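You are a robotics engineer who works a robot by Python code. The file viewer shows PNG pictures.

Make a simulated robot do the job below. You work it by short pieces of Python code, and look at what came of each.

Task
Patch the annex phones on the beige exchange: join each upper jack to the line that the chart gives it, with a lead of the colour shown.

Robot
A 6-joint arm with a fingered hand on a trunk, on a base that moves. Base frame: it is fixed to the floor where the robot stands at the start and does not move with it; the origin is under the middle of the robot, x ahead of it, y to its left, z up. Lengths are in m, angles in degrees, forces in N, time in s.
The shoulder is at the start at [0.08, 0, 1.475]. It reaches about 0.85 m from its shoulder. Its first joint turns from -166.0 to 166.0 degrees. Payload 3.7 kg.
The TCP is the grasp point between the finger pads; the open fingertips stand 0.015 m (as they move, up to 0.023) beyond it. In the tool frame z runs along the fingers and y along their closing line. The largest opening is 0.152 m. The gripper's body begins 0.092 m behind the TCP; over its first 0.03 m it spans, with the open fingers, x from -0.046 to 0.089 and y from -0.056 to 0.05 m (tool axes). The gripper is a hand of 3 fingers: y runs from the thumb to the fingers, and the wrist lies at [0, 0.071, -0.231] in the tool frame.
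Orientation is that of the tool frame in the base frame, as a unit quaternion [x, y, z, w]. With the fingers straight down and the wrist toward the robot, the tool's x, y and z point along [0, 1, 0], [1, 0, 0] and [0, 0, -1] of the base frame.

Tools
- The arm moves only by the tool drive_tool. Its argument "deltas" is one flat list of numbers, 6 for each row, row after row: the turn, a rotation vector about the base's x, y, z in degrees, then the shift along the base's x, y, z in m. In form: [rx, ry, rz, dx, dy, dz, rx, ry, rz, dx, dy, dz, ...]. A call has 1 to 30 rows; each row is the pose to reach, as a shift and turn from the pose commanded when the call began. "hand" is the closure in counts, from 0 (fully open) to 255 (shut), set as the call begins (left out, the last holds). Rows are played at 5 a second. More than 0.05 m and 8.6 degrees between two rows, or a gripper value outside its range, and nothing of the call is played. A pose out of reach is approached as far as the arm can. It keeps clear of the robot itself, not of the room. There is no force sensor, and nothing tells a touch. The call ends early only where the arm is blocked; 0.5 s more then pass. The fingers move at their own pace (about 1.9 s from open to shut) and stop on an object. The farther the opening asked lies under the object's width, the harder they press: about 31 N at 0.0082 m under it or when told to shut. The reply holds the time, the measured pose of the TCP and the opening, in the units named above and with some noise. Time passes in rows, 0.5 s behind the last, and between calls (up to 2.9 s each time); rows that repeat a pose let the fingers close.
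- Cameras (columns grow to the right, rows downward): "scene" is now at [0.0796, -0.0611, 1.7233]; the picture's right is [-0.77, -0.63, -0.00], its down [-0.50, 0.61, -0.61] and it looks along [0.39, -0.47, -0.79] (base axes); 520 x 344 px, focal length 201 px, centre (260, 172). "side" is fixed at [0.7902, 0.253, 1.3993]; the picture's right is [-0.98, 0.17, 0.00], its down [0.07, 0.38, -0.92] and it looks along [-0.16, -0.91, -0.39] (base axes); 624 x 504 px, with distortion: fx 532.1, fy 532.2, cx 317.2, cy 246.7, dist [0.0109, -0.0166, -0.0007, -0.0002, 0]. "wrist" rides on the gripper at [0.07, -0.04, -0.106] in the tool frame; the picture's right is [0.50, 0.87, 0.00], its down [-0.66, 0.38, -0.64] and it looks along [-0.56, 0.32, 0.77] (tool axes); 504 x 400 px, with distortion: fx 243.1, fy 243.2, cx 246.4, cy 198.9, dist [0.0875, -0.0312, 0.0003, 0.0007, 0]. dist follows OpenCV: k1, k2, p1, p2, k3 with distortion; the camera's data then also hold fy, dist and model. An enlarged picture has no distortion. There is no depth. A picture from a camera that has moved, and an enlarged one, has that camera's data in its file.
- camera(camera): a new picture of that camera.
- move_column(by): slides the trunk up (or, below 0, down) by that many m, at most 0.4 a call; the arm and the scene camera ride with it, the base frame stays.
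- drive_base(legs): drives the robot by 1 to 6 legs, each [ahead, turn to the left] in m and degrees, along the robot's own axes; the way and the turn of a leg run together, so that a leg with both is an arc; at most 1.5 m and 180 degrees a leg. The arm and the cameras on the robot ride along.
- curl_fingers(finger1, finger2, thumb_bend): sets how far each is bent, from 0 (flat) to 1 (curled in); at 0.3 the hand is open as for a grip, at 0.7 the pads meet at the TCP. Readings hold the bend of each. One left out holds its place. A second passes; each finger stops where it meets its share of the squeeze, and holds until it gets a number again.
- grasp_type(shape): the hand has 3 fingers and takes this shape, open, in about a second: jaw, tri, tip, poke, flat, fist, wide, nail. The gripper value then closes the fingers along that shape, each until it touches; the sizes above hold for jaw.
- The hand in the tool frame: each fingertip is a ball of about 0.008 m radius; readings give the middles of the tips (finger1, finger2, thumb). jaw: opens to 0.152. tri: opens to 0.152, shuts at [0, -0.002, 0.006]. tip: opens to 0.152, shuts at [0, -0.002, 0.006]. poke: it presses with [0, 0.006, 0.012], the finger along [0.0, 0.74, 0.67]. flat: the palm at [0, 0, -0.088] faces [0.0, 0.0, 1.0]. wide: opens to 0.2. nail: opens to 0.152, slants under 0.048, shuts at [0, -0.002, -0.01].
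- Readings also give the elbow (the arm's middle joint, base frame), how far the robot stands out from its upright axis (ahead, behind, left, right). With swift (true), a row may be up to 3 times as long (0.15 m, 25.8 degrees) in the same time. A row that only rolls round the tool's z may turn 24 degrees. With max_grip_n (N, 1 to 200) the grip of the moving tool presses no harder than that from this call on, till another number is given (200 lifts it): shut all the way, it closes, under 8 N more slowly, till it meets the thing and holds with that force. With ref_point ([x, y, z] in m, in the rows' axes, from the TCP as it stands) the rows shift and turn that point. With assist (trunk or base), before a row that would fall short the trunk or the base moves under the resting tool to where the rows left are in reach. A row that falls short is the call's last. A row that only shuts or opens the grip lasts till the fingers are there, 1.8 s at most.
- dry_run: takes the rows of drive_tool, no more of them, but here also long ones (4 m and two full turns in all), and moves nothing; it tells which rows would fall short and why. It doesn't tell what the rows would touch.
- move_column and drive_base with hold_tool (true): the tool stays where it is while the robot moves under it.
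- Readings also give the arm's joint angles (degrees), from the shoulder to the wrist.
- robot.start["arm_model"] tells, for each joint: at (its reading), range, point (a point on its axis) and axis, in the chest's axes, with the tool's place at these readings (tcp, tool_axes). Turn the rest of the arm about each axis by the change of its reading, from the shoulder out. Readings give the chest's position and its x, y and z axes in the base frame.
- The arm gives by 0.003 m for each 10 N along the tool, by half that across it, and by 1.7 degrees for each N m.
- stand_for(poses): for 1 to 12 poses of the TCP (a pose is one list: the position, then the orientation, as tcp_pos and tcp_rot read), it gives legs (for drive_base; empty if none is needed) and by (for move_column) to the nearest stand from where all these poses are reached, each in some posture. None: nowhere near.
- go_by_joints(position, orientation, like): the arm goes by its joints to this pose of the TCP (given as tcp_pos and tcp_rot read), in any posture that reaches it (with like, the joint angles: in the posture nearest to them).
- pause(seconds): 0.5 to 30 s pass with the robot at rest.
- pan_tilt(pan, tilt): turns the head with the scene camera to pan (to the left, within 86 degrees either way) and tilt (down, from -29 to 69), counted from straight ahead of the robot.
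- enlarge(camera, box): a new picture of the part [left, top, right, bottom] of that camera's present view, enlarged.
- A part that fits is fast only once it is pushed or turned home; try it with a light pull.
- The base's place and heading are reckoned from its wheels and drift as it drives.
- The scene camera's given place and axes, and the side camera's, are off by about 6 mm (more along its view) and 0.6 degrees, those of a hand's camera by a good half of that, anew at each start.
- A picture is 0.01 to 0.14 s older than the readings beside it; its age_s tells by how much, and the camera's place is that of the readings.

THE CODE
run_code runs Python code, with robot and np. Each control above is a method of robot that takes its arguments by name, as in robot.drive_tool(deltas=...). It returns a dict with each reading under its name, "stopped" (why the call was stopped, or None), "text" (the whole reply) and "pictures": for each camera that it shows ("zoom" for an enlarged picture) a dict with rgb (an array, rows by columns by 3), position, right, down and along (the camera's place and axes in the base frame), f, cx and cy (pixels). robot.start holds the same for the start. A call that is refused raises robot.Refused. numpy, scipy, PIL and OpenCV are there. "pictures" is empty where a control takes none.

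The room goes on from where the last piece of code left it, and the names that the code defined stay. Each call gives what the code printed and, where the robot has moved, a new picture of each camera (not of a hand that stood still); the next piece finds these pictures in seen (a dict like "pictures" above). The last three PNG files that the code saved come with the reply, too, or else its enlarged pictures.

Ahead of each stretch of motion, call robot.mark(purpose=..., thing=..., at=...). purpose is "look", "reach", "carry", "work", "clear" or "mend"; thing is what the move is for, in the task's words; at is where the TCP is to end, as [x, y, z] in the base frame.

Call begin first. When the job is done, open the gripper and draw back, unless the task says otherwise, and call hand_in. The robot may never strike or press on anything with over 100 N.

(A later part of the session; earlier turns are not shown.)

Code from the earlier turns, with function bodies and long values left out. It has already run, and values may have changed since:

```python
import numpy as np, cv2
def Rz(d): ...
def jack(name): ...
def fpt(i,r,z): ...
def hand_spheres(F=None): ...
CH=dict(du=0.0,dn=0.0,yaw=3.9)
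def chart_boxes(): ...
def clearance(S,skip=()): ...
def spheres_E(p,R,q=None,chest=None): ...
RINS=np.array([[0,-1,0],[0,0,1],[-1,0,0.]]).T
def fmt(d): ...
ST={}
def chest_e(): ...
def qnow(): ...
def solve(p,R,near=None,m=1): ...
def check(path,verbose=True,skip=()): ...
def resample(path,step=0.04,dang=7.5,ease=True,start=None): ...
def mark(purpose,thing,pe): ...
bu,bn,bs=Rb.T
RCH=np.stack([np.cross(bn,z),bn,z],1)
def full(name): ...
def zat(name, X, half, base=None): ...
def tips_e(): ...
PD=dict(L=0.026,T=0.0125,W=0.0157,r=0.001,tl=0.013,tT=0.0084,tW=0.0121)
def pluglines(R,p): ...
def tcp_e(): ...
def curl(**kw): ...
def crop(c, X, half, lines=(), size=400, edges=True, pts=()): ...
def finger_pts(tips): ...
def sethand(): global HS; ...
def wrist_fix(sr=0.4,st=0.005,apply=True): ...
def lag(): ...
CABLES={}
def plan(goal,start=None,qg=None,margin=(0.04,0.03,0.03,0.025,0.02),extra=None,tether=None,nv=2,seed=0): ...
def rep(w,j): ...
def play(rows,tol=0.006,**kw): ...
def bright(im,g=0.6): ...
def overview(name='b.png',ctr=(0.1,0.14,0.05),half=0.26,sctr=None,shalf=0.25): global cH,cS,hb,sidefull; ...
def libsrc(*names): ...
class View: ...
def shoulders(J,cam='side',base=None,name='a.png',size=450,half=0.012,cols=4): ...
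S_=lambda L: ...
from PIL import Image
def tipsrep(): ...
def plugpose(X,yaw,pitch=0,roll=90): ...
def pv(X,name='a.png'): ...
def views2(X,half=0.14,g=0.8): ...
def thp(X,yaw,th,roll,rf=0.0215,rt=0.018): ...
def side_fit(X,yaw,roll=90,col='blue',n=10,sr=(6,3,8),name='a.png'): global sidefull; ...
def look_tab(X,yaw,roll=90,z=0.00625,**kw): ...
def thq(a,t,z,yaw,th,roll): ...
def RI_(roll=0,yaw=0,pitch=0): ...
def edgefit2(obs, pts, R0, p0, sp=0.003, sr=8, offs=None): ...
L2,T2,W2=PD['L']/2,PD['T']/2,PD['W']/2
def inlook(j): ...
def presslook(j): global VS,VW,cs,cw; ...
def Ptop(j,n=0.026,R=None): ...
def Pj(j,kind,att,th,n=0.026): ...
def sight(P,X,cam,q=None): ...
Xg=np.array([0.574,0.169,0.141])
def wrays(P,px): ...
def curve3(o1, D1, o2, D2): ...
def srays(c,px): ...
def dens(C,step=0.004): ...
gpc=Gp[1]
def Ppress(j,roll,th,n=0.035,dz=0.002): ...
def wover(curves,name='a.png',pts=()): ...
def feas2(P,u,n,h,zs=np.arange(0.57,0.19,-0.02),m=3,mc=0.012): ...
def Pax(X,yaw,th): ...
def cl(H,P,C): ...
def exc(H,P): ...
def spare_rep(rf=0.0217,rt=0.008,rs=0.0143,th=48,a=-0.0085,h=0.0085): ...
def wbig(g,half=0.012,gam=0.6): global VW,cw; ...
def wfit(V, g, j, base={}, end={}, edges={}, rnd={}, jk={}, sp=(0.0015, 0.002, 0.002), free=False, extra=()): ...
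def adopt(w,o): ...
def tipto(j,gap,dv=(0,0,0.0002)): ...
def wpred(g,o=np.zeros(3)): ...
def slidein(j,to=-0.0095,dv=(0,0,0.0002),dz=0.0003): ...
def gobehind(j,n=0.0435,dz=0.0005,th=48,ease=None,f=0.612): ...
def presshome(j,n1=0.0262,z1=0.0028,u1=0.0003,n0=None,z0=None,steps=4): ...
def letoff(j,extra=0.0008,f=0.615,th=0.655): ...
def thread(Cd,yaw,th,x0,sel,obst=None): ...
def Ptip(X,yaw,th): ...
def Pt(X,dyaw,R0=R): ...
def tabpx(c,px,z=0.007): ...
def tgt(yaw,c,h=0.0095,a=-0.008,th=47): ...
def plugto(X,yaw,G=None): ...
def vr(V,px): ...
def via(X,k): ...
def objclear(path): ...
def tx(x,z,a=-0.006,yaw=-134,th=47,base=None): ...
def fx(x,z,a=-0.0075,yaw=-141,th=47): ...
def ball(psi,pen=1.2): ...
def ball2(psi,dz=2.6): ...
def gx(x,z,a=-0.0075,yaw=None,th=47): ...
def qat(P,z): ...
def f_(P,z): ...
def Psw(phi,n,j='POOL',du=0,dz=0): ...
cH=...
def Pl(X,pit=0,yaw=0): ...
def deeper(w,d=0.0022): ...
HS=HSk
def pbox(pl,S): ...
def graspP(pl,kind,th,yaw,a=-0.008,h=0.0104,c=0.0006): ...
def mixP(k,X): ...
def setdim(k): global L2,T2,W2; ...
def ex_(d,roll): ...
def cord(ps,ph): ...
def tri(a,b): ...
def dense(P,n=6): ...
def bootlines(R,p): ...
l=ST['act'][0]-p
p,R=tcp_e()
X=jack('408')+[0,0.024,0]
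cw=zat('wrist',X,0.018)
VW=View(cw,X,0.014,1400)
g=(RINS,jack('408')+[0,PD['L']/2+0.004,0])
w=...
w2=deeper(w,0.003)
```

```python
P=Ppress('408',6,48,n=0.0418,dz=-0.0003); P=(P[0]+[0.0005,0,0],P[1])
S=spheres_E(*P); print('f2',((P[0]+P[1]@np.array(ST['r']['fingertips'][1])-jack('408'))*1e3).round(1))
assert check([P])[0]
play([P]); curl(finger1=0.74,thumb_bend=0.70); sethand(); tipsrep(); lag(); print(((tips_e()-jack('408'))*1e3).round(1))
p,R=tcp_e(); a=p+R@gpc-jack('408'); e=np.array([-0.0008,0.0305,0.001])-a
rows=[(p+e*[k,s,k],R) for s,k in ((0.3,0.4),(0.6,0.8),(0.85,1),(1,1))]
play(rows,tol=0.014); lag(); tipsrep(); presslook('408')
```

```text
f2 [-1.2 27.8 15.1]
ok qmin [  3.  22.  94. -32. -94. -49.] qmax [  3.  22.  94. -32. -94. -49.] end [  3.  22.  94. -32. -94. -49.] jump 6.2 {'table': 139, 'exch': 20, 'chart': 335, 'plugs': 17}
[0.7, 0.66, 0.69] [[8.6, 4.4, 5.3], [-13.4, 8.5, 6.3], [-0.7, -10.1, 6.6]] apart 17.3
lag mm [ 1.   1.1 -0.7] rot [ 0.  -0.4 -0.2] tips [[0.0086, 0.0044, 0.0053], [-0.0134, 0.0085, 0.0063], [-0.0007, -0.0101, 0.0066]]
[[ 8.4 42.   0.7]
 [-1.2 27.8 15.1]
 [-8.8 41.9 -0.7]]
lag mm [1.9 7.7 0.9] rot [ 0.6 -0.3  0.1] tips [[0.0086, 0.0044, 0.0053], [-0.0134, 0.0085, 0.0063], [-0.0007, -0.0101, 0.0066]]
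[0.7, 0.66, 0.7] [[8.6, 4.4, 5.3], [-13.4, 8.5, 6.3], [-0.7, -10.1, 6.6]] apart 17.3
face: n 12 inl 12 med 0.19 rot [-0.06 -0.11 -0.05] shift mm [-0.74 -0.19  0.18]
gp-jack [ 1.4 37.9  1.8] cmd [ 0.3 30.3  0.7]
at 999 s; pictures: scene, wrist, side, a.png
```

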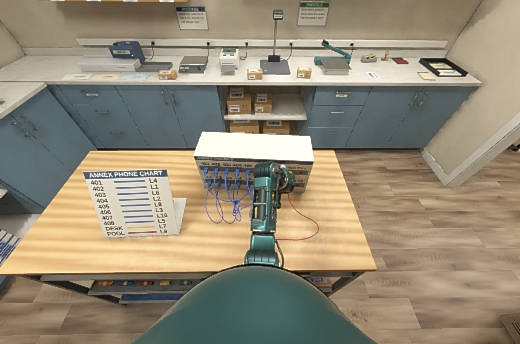

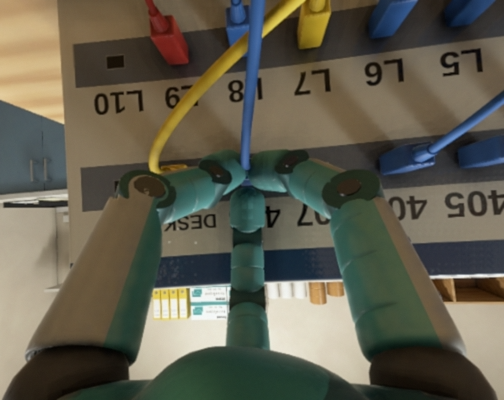

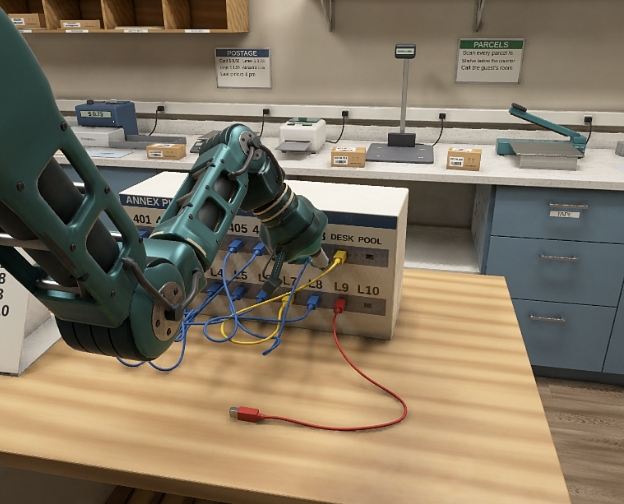

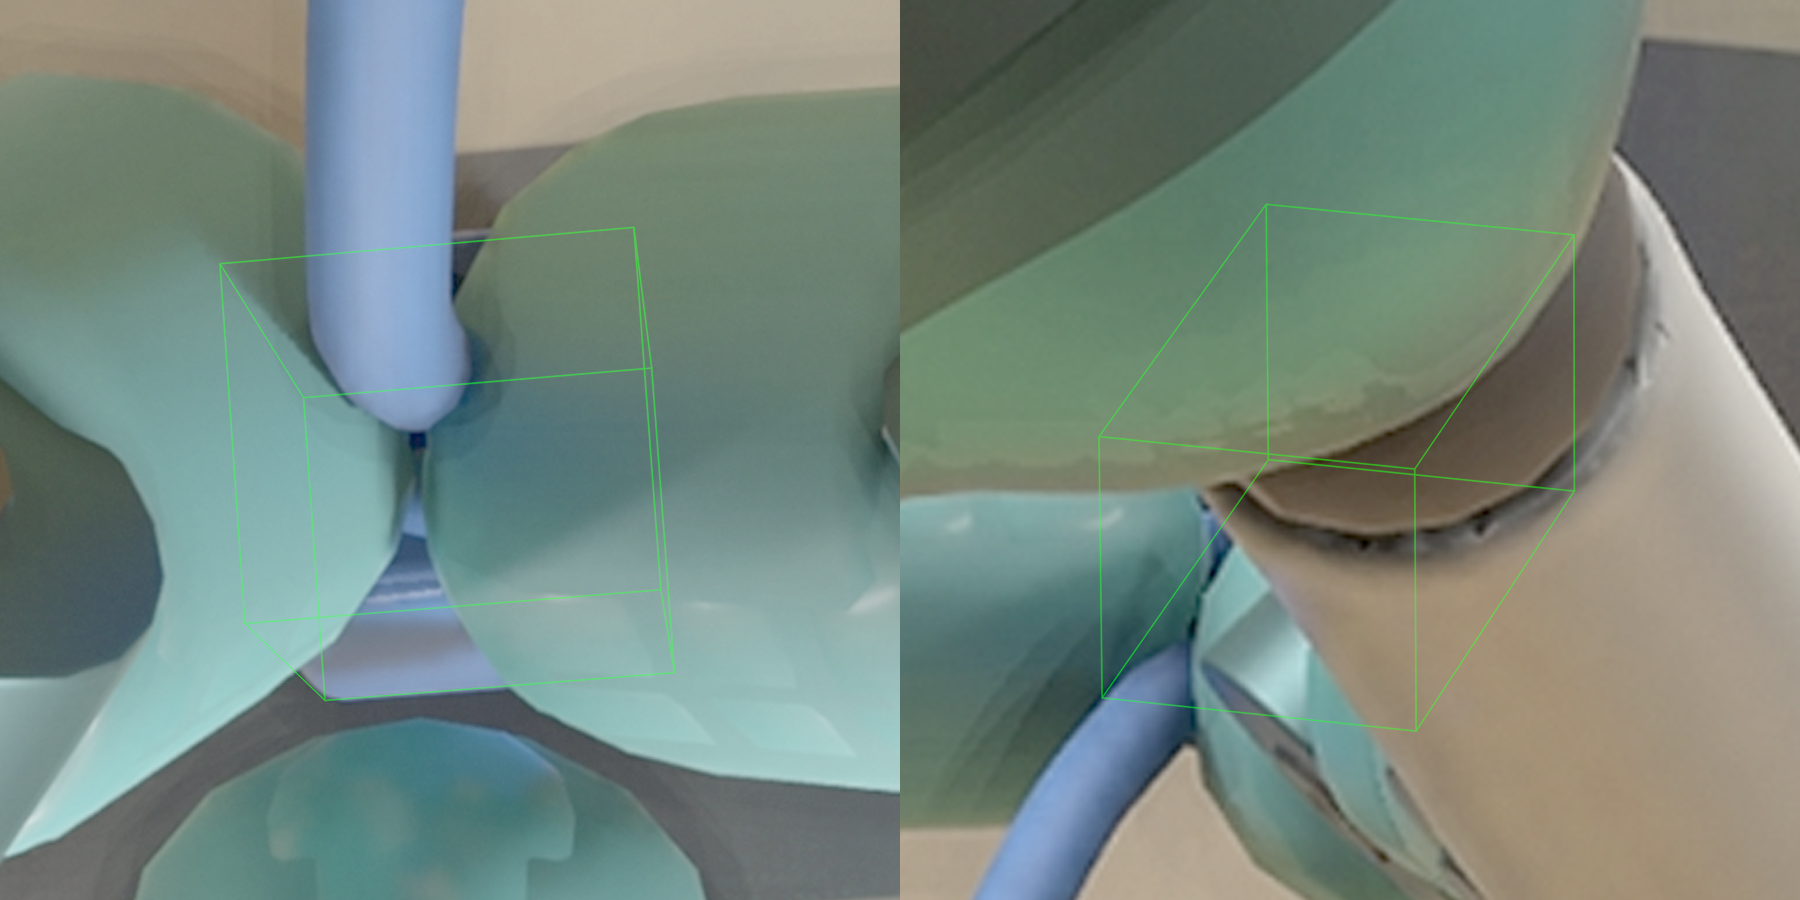

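```python
p,R=tcp_e()
play([(p+[-0.0008,-0.0022,-0.0002],R),(p+[-0.0014,-0.004,-0.0003],R)],tol=0.014); lag(); tipsrep(); presslook('408')
```

```text
lag mm [ 1.7 11.   0.6] rot [ 0.8 -0.3  0.2] tips [[0.0091, 0.0056, 0.0054], [-0.0134, 0.0085, 0.0063], [-0.0006, -0.0085, 0.0069]]
[0.69, 0.66, 0.7] [[9.1, 5.6, 5.4], [-13.4, 8.5, 6.3], [-0.6, -8.5, 6.9]] apart 17.2
face: n 12 inl 12 med 0.2 rot [-0.07 -0.18  0.02] shift mm [-0.4  -0.38  1.1 ]
gp-jack [ 0.4 37.   2.2] cmd [-1.1 26.3  0.4]
at 1000 s; pictures: scene, wrist, side, a.png
```

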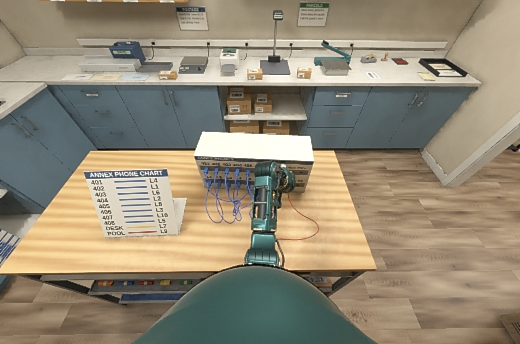

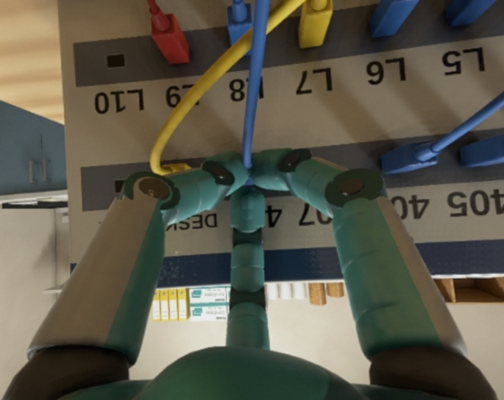

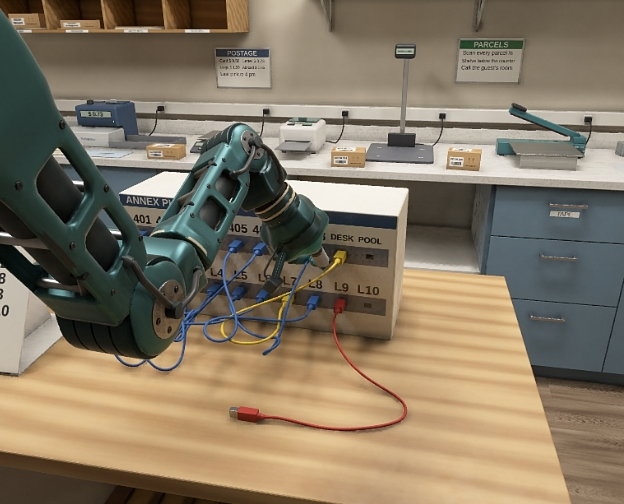

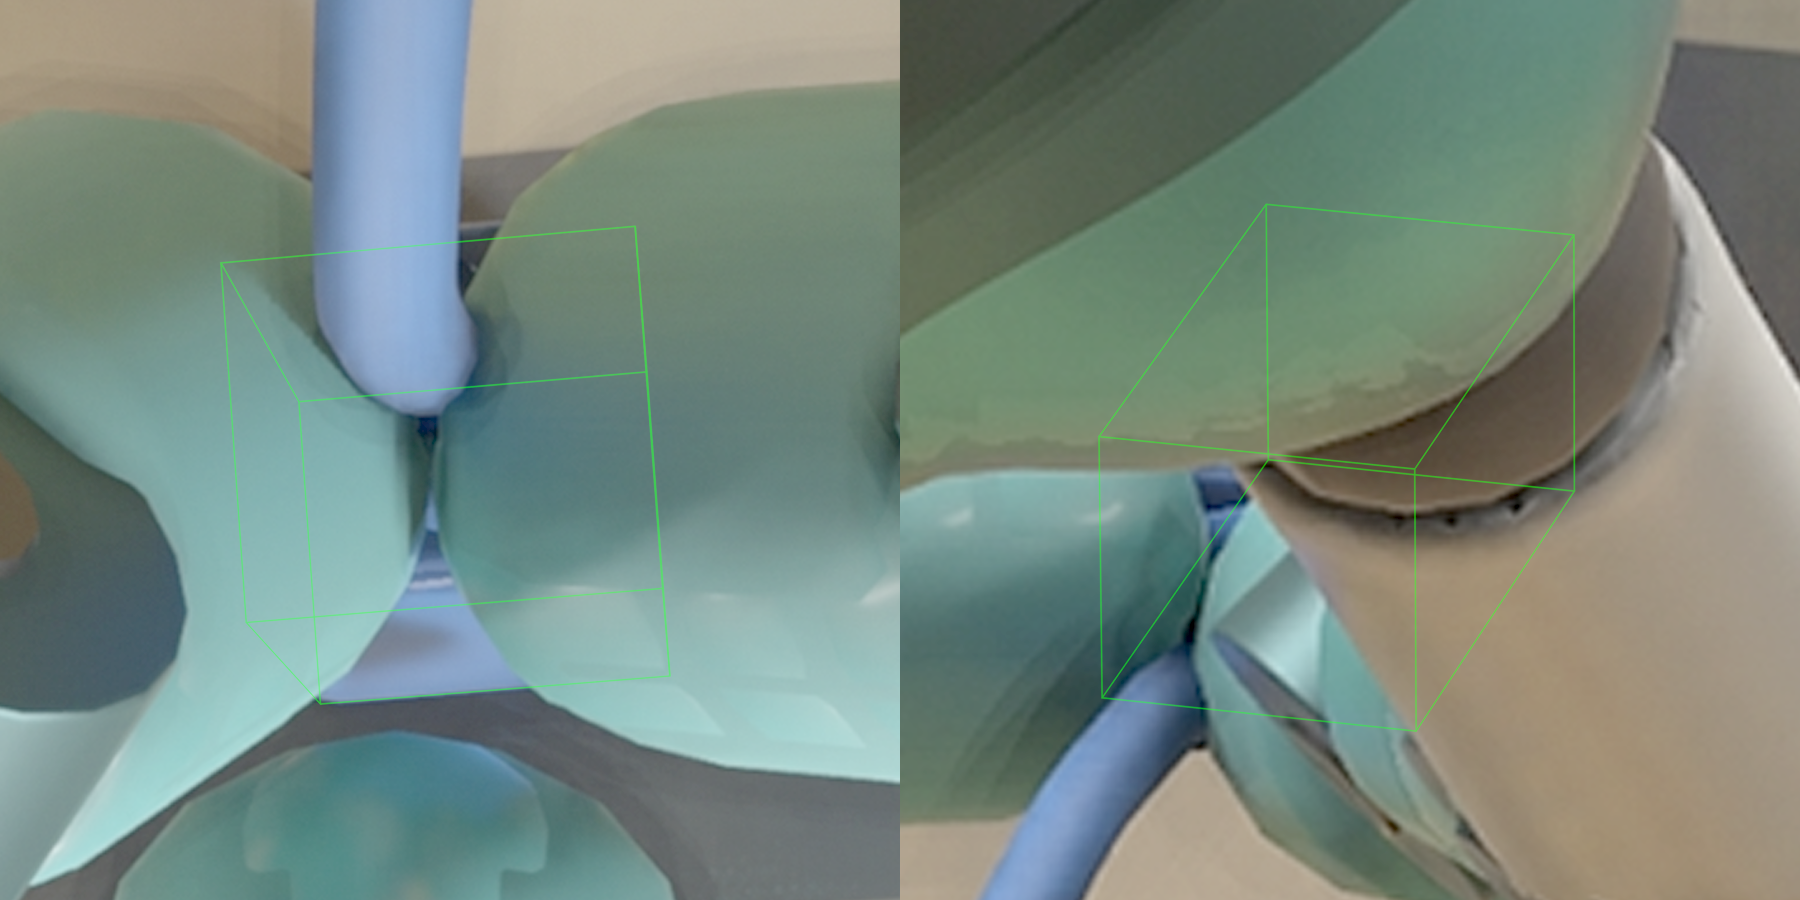

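```python
letoff('408'); tipsrep()
wrist_fix(sr=0.4,st=0.003); p,R=tcp_e(); print('gp',((p+R@gpc-jack('408'))*1e3).round(1))
X=jack('408')+[0,0.022,0]; cw=zat('wrist',X,0.018); VW=View(cw,X,0.013,1400)
Image.fromarray(bright(crop(cw,X,0.013,size=1400,edges=False),0.6)).save('a.png')
cs=zat('side',X,0.03); g=(RINS,jack('408')+[0,PD['L']/2,0])
Image.fromarray(bright(crop(cs,X,0.022,list(pluglines(*g)[:12])+bootlines(*g),size=900,edges=False),0.5)).save('b.png')
```

```text
lag mm [-0.1 -0.2 -0. ] rot [ 0.2 -0.4 -0.1] tips [[0.0086, 0.0049, 0.0054], [-0.0134, 0.0085, 0.0063], [-0.0004, -0.007, 0.0063]]
[0.61, 0.66, 0.65] [[23.0, 13.3, 6.4], [-13.4, 8.5, 6.3], [-0.1, -19.1, 6.0]] apart 39.8
face: n 12 inl 12 med 0.24 rot [-0.08 -0.41 -0.13] shift mm [0.42 0.02 0.1 ]
gp [-1.2 37.9  1.8]
at 1002 s; pictures: scene, wrist, side, a.png, b.png
```

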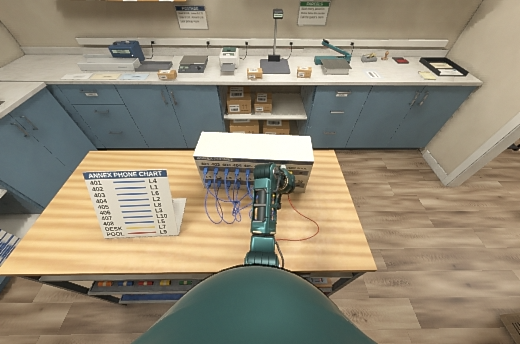

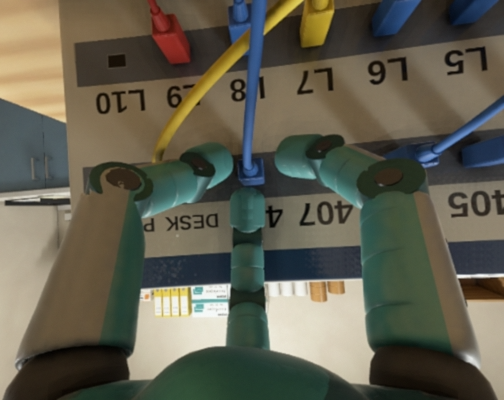

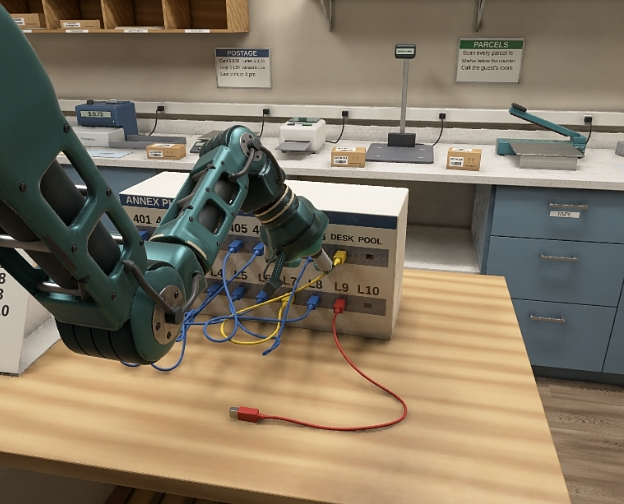

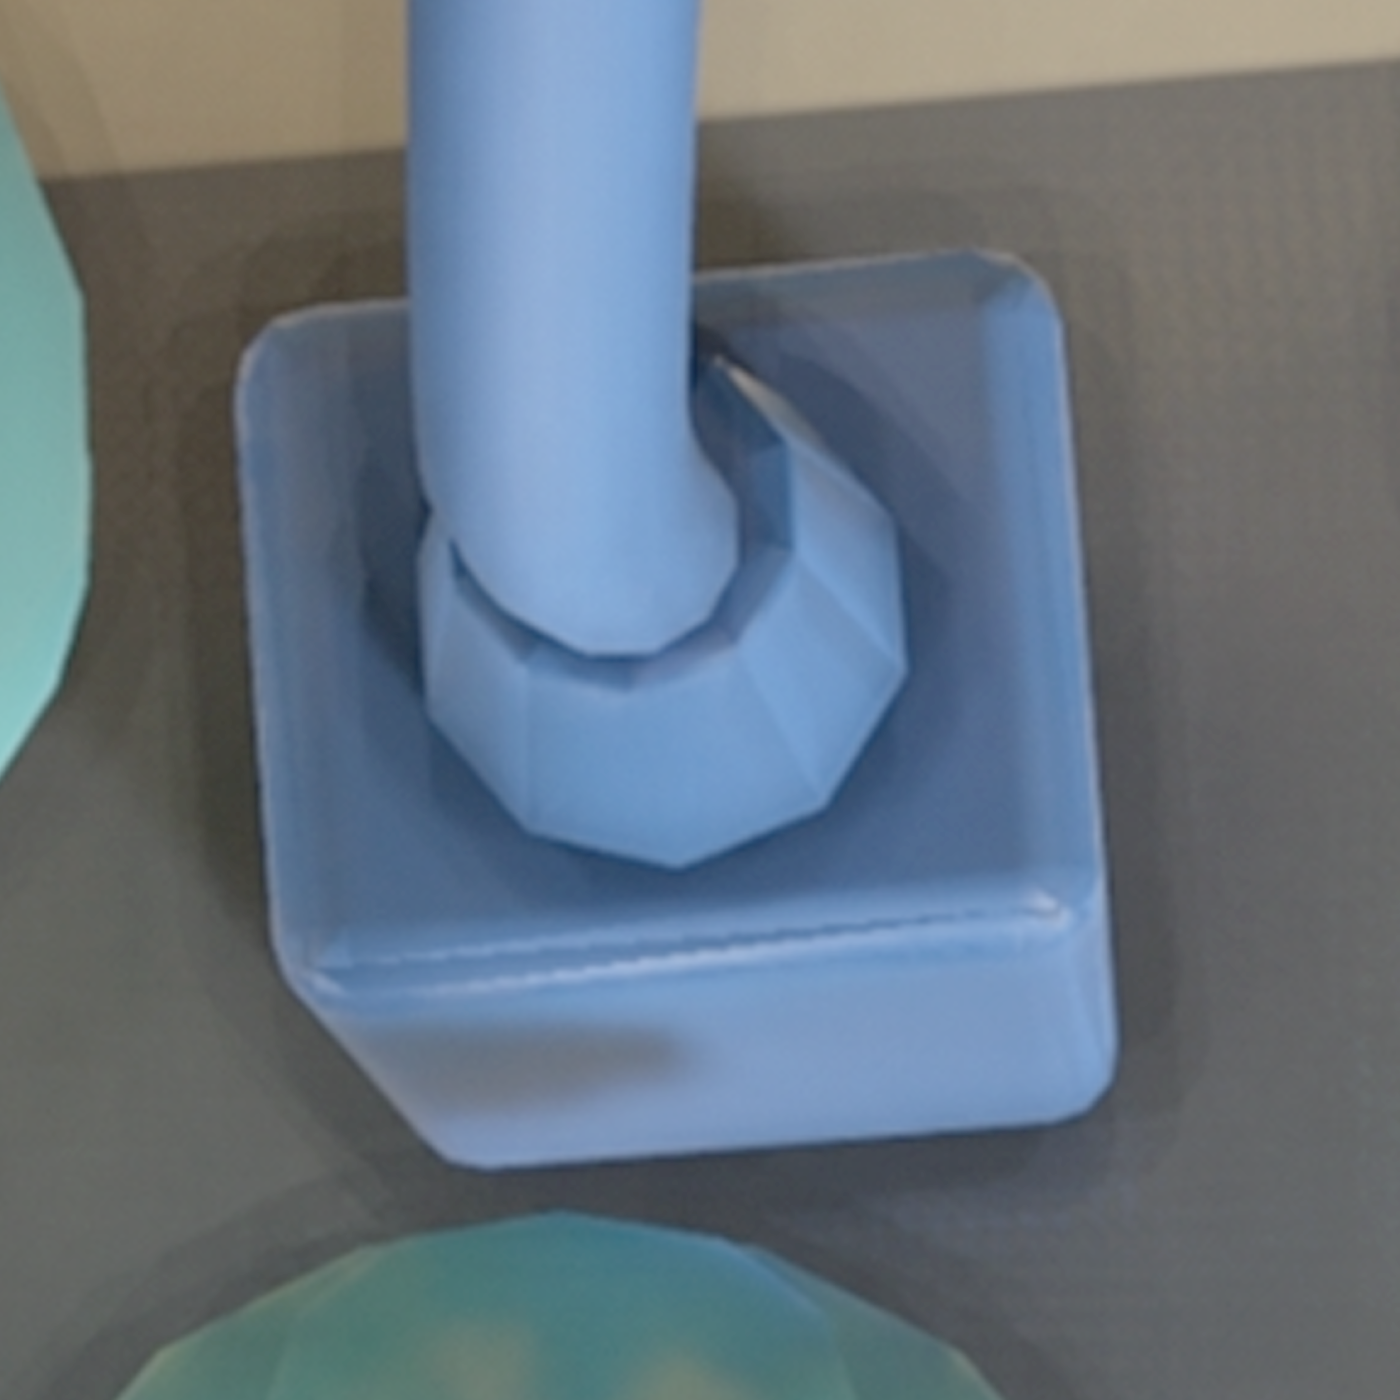

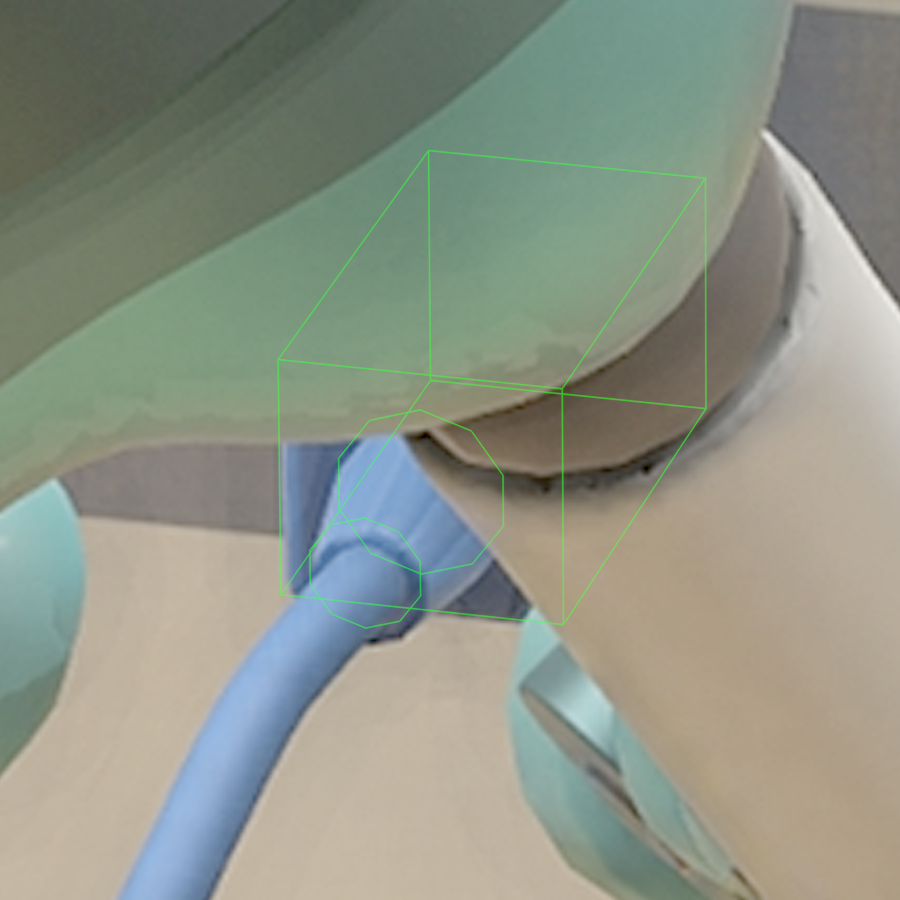

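```python
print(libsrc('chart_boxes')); print(CH,RCH,Xg,bu); 
for b in chart_boxes(): print(b[0],b[1])
overview(name='a.png',ctr=(0.55,0.17,0.08),half=0.28,shalf=0.28)
c0=dict(CH); CH.update(du=0,dn=0); B0=chart_boxes(); CH.update(c0)
for b in B0: print('home',b[0].round(3),b[1])
def boxl(b):
    import itertools
    C=[b[0]+b[2]@(np.array(s)*b[1]) for s in itertools.product((-1,1),repeat=3)]
    return [(C[i],C[j]) for i in range(8) for j in range(i) if bin(i^j).count('1')==1]
im=cv2.resize(cH.rgb,None,fx=2.6,fy=2.6,interpolation=cv2.INTER_CUBIC)
for BB,col in((B0,(255,0,255)),(chart_boxes(),(0,255,0))):
    for b in BB:
        for a_,b_ in boxl(b):
            P=cH.proj(np.array([a_,b_]))*2.6; cv2.line(im,tuple(int(x) for x in P[0]),tuple(int(x) for x in P[1]),col,1,cv2.LINE_AA)
Image.fromarray(im).save('b.png')
```

```text
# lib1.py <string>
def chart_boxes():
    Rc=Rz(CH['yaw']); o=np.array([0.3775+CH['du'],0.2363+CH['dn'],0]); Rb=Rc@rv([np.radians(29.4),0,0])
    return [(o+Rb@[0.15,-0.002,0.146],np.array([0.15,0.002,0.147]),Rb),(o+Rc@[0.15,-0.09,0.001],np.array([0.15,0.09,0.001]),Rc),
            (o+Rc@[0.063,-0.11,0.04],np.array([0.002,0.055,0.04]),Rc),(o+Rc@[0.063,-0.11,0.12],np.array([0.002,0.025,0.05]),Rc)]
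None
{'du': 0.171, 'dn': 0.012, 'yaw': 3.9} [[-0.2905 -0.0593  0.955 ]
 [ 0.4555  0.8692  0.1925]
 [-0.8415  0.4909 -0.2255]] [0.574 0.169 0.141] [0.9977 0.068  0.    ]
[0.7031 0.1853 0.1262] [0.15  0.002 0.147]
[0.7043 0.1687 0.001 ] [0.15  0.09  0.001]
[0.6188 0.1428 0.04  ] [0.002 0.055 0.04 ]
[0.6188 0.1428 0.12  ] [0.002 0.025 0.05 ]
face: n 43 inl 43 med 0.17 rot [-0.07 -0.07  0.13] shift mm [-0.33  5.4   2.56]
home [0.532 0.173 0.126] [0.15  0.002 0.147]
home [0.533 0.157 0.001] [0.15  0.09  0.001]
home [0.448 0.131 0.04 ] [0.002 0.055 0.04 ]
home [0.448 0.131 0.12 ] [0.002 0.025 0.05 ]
at 1002 s; pictures: a.png, b.png
```

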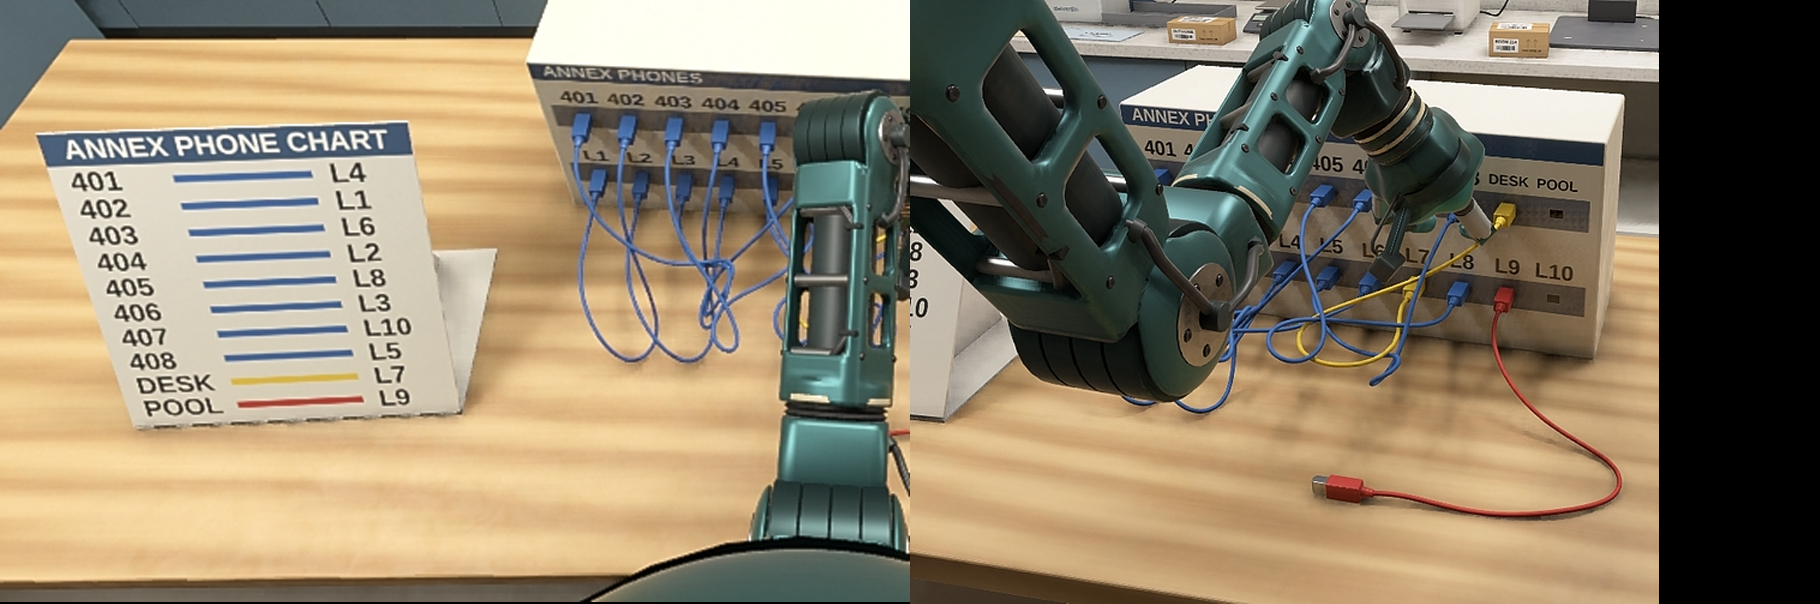

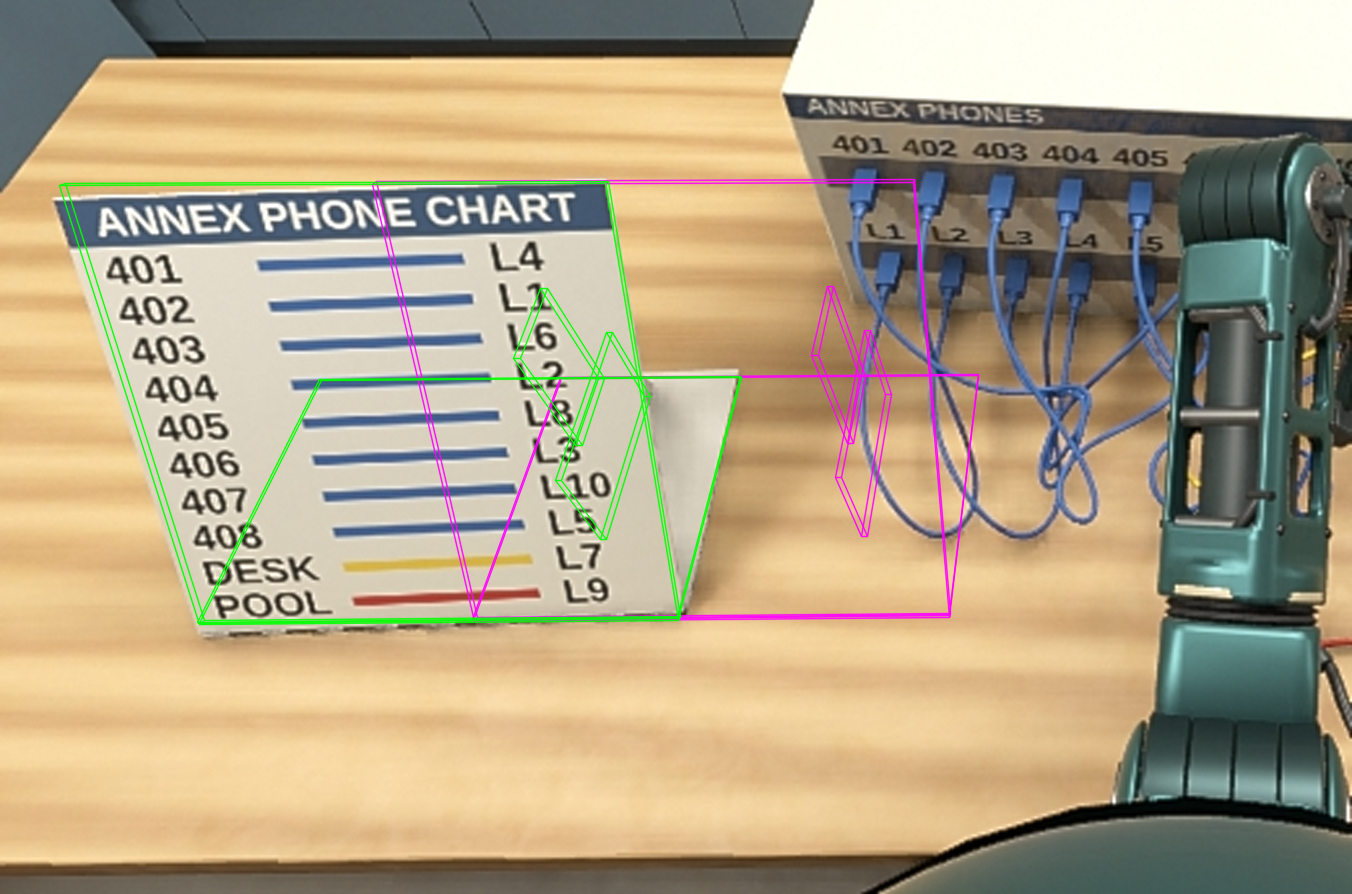

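```python
def jawHS(r): return hand_spheres(finger_pts([fpt(0,r,0.006),fpt(1,r,0.006),fpt(2,r,0.006)]))
# generic droop model for the strands that leave the upper jacks
STR={}
for j in('401','402','403','404','405','406','408'):
    u0=jack(j)[0]; STR[j]=np.concatenate([dense([(u0,0.04,0.152),(u0+k*0.004,0.07,0.143),(u0+k*0.015,0.10,0.125),(u0+k*0.03,0.135,0.10),(u0+k*0.04,0.17,0.075),(u0+k*0.04,0.2,0.05)]) for k in(-1,0,0.5)])
SA=np.concatenate(list(STR.values()))
for k,C in CABLES.items(): print(k,C[:,2].max().round(3),[ (n, C[C[:,1]>n][:,2].max().round(3) if (C[:,1]>n).any() else None) for n in(0.08,0.1,0.13,0.16)])
slope=Rz(3.9)@np.array([0,-np.sin(np.radians(29.4)),np.cos(np.radians(29.4))])
HS0=HS.copy()
for ds in(0,0.03,0.06):
    X=Xg+slope*ds
    for nm,P,r in(('pre',X-RCH[:,2]*0.075,0.046),('grasp',X,0.009),('end',X-bu*0.146,0.009),('end open',X-bu*0.146,0.03),('back',X-bu*0.146-RCH[:,2]*0.05,0.03)):
        HS=jawHS(r); q=solve(P,RCH,near=np.array([-8,23,74,51,-61,-137]))
        S=spheres_E(P,RCH,q,chest_e()); d=(np.linalg.norm(S[:,None,:3]-SA[None],axis=2)-S[:,3:4]).min(1)
        print(ds,nm,None if q is None else q.round(),'cords',round(d.min()*1e3),d.argmin(),fmt(clearance(S)))
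HS=HS0
```

```text
D 0.152 [(0.08, np.float64(0.121)), (0.1, np.float64(0.096)), (0.13, np.float64(0.049)), (0.16, np.float64(0.026))]
F 0.062 [(0.08, np.float64(0.058)), (0.1, np.float64(0.057)), (0.13, np.float64(0.053)), (0.16, np.float64(0.042))]
B 0.152 [(0.08, np.float64(0.13)), (0.1, np.float64(0.115)), (0.13, np.float64(0.089)), (0.16, np.float64(0.064))]
F2 0.152 [(0.08, np.float64(0.136)), (0.1, np.float64(0.127)), (0.13, np.float64(0.114)), (0.16, np.float64(0.094))]
C 0.152 [(0.08, np.float64(0.137)), (0.1, np.float64(0.128)), (0.13, np.float64(0.114)), (0.16, None)]
G 0.152 [(0.08, np.float64(0.123)), (0.1, np.float64(0.112)), (0.13, np.float64(0.091)), (0.16, np.float64(0.07))]
Y 0.152 [(0.08, np.float64(0.138)), (0.1, np.float64(0.127)), (0.13, np.float64(0.086)), (0.16, None)]
0 pre [  -8.   24.   69.   53.  -58. -141.] cords -16 45 {'table': 86, 'exch': 79, 'chart': 34, 'plugs': 44}
0 grasp [ -17.   25.   63.   51.  -48. -138.] cords -12 45 {'table': 69, 'exch': 102, 'chart': -5, 'plugs': 66}
0 end [   2.   21.   69.   57.  -65. -149.] cords -3 45 {'table': 69, 'exch': 92, 'chart': 110, 'plugs': 56}
0 end open [   2.   21.   69.   57.  -65. -149.] cords -8 32 {'table': 69, 'exch': 91, 'chart': 106, 'plugs': 56}
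0 back [   9.   23.   68.   58.  -71. -152.] cords -3 45 {'table': 81, 'exch': 81, 'chart': 154, 'plugs': 47}
0.03 pre [  -7.   26.   70.   51.  -61. -137.] cords -2 45 {'table': 112, 'exch': 64, 'chart': 34, 'plugs': 29}
0.03 grasp [ -17.   27.   65.   49.  -51. -134.] cords -9 45 {'table': 95, 'exch': 88, 'chart': -5, 'plugs': 56}
0.03 end [   2.   24.   70.   56.  -67. -145.] cords -7 45 {'table': 95, 'exch': 78, 'chart': 110, 'plugs': 45}
0.03 end open [   2.   24.   70.   56.  -67. -145.] cords -7 45 {'table': 95, 'exch': 76, 'chart': 106, 'plugs': 41}
0.03 back [   8.   26.   69.   57.  -73. -148.] cords -10 45 {'table': 107, 'exch': 67, 'chart': 154, 'plugs': 32}
0.06 pre [  -7.   29.   71.   50.  -63. -134.] cords 13 45 {'table': 138, 'exch': 50, 'chart': 34, 'plugs': 28}
0.06 grasp [ -16.   30.   66.   47.  -54. -131.] cords 3 45 {'table': 122, 'exch': 73, 'chart': -5, 'plugs': 54}
0.06 end [   2.   27.   71.   54.  -69. -142.] cords -2 45 {'table': 122, 'exch': 63, 'chart': 110, 'plugs': 40}
0.06 end open [   2.   27.   71.   54.  -69. -142.] cords -2 45 {'table': 122, 'exch': 62, 'chart': 106, 'plugs': 30}
0.06 back [   8.   29.   70.   56.  -75. -145.] cords 2 45 {'table': 133, 'exch': 52, 'chart': 154, 'plugs': 29}
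at 1002 s; pictures: none, as the robot has not moved
```

```python
Xg2=Xg+slope*0.04; Ppre=(Xg2-RCH[:,2]*0.075,RCH)
p,R=tcp_e(); ex=[(p+[0.001,0.009,0.012],R),(p+[0.004,0.028,0.036],R),(p+[0.02,0.045,0.06],R)]
ok1,_=check(ex,skip=('408',))
CAB0=dict(CABLES); CABLES['S']=SA
HS=jawHS(0.046)
qg=solve(*Ppre,near=np.array([-8,26,70,51,-61,-137]))
pp=plan(Ppre,start=ex[-1],qg=qg,margin=(0.04,0.035,0.04,0.03,0.03))
ok,b=check(ex+pp); print(np.array([np.r_[x[0],x[1][:,2]] for x in pp[::7]]).round(3))
HS=HS0; CABLES.pop('S')
```

```text
ok qmin [   1.   20.   97.  -35. -108.  -55.] qmax [  4.  22. 112. -32. -96. -50.] end [   1.   20.  112.  -35. -108.  -55.] jump 7.7 {'table': 153, 'exch': 25, 'chart': 341, 'plugs': 19}
plan len 0.36 clear(table,exch,chart,plugs,cables) [121.  39.  34.  26.   3.] mid [165.  40.  77.  39.  33.] tcp lo [0.15 0.08 0.19] hi [0.5  0.13 0.22]
ok qmin [  -7.   20.   71.  -35. -108. -136.] qmax [  4.  27. 112.  51. -62. -50.] end [  -7.   27.   71.   51.  -62. -136.] jump 7.7 {'table': 121, 'exch': 5, 'chart': 34, 'plugs': 18}
[[ 0.157  0.083  0.221  0.014 -0.737 -0.676]
 [ 0.195  0.081  0.213  0.208 -0.686 -0.698]
 [ 0.232  0.083  0.21   0.382 -0.604 -0.699]
 [ 0.27   0.089  0.211  0.534 -0.497 -0.685]
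 [ 0.307  0.097  0.214  0.658 -0.369 -0.656]
 [ 0.344  0.106  0.218  0.755 -0.229 -0.614]
 [ 0.381  0.115  0.22   0.825 -0.089 -0.558]
 [ 0.417  0.124  0.219  0.874  0.035 -0.484]
 [ 0.452  0.13   0.213  0.91   0.13  -0.395]
 [ 0.484  0.134  0.203  0.938  0.183 -0.296]]
at 1002 s; pictures: none, as the robot has not moved
```

```python
play(ex)
mark('reach','chart: take it by its edge to put it back',Xg2)
play(resample(pp,0.04,7.5),hand=120); sethand(); lag(); print(qnow(),ST['r']['opening'] if 'opening' in ST['r'] else '')
overview(name='a.png',ctr=(0.5,0.15,0.12),half=0.2,shalf=0.25,sctr=(0.25,0.05,0.1))
shoulders(['408','DESK','L9','L8','L7','406','405','L6'],name='b.png')
cw=full('wrist'); im=cv2.resize(cw.rgb,None,fx=2.4,fy=2.4,interpolation=cv2.INTER_CUBIC)
for a_,b_ in boxl(chart_boxes()[0]):
    Q=np.linspace(a_,b_,12); Q=Q[cw.depth(Q)>0.03]; P=cw.proj(Q)*2.4
    for i in range(len(P)-1): cv2.line(im,tuple(int(x) for x in P[i]),tuple(int(x) for x in P[i+1]),(0,255,0),1,cv2.LINE_AA)
Image.fromarray(im).save('c.png')
```

```text
lag mm [ 0.9 -0.6 -0.3] rot [-0.1  0.1 -0.1] tips [[0.0416, 0.0244, 0.0056], [-0.0424, 0.0243, 0.006], [0.0002, -0.0495, 0.0057]]
[  -7.4   27.2   70.4   50.7  -61.4 -136.4] 
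face: n 54 inl 54 med 0.17 rot [-0.06 -0.09  0.15] shift mm [-0.63  5.29  2.53]
at 1007 s; pictures: scene, wrist, side, a.png, b.png, c.png
```

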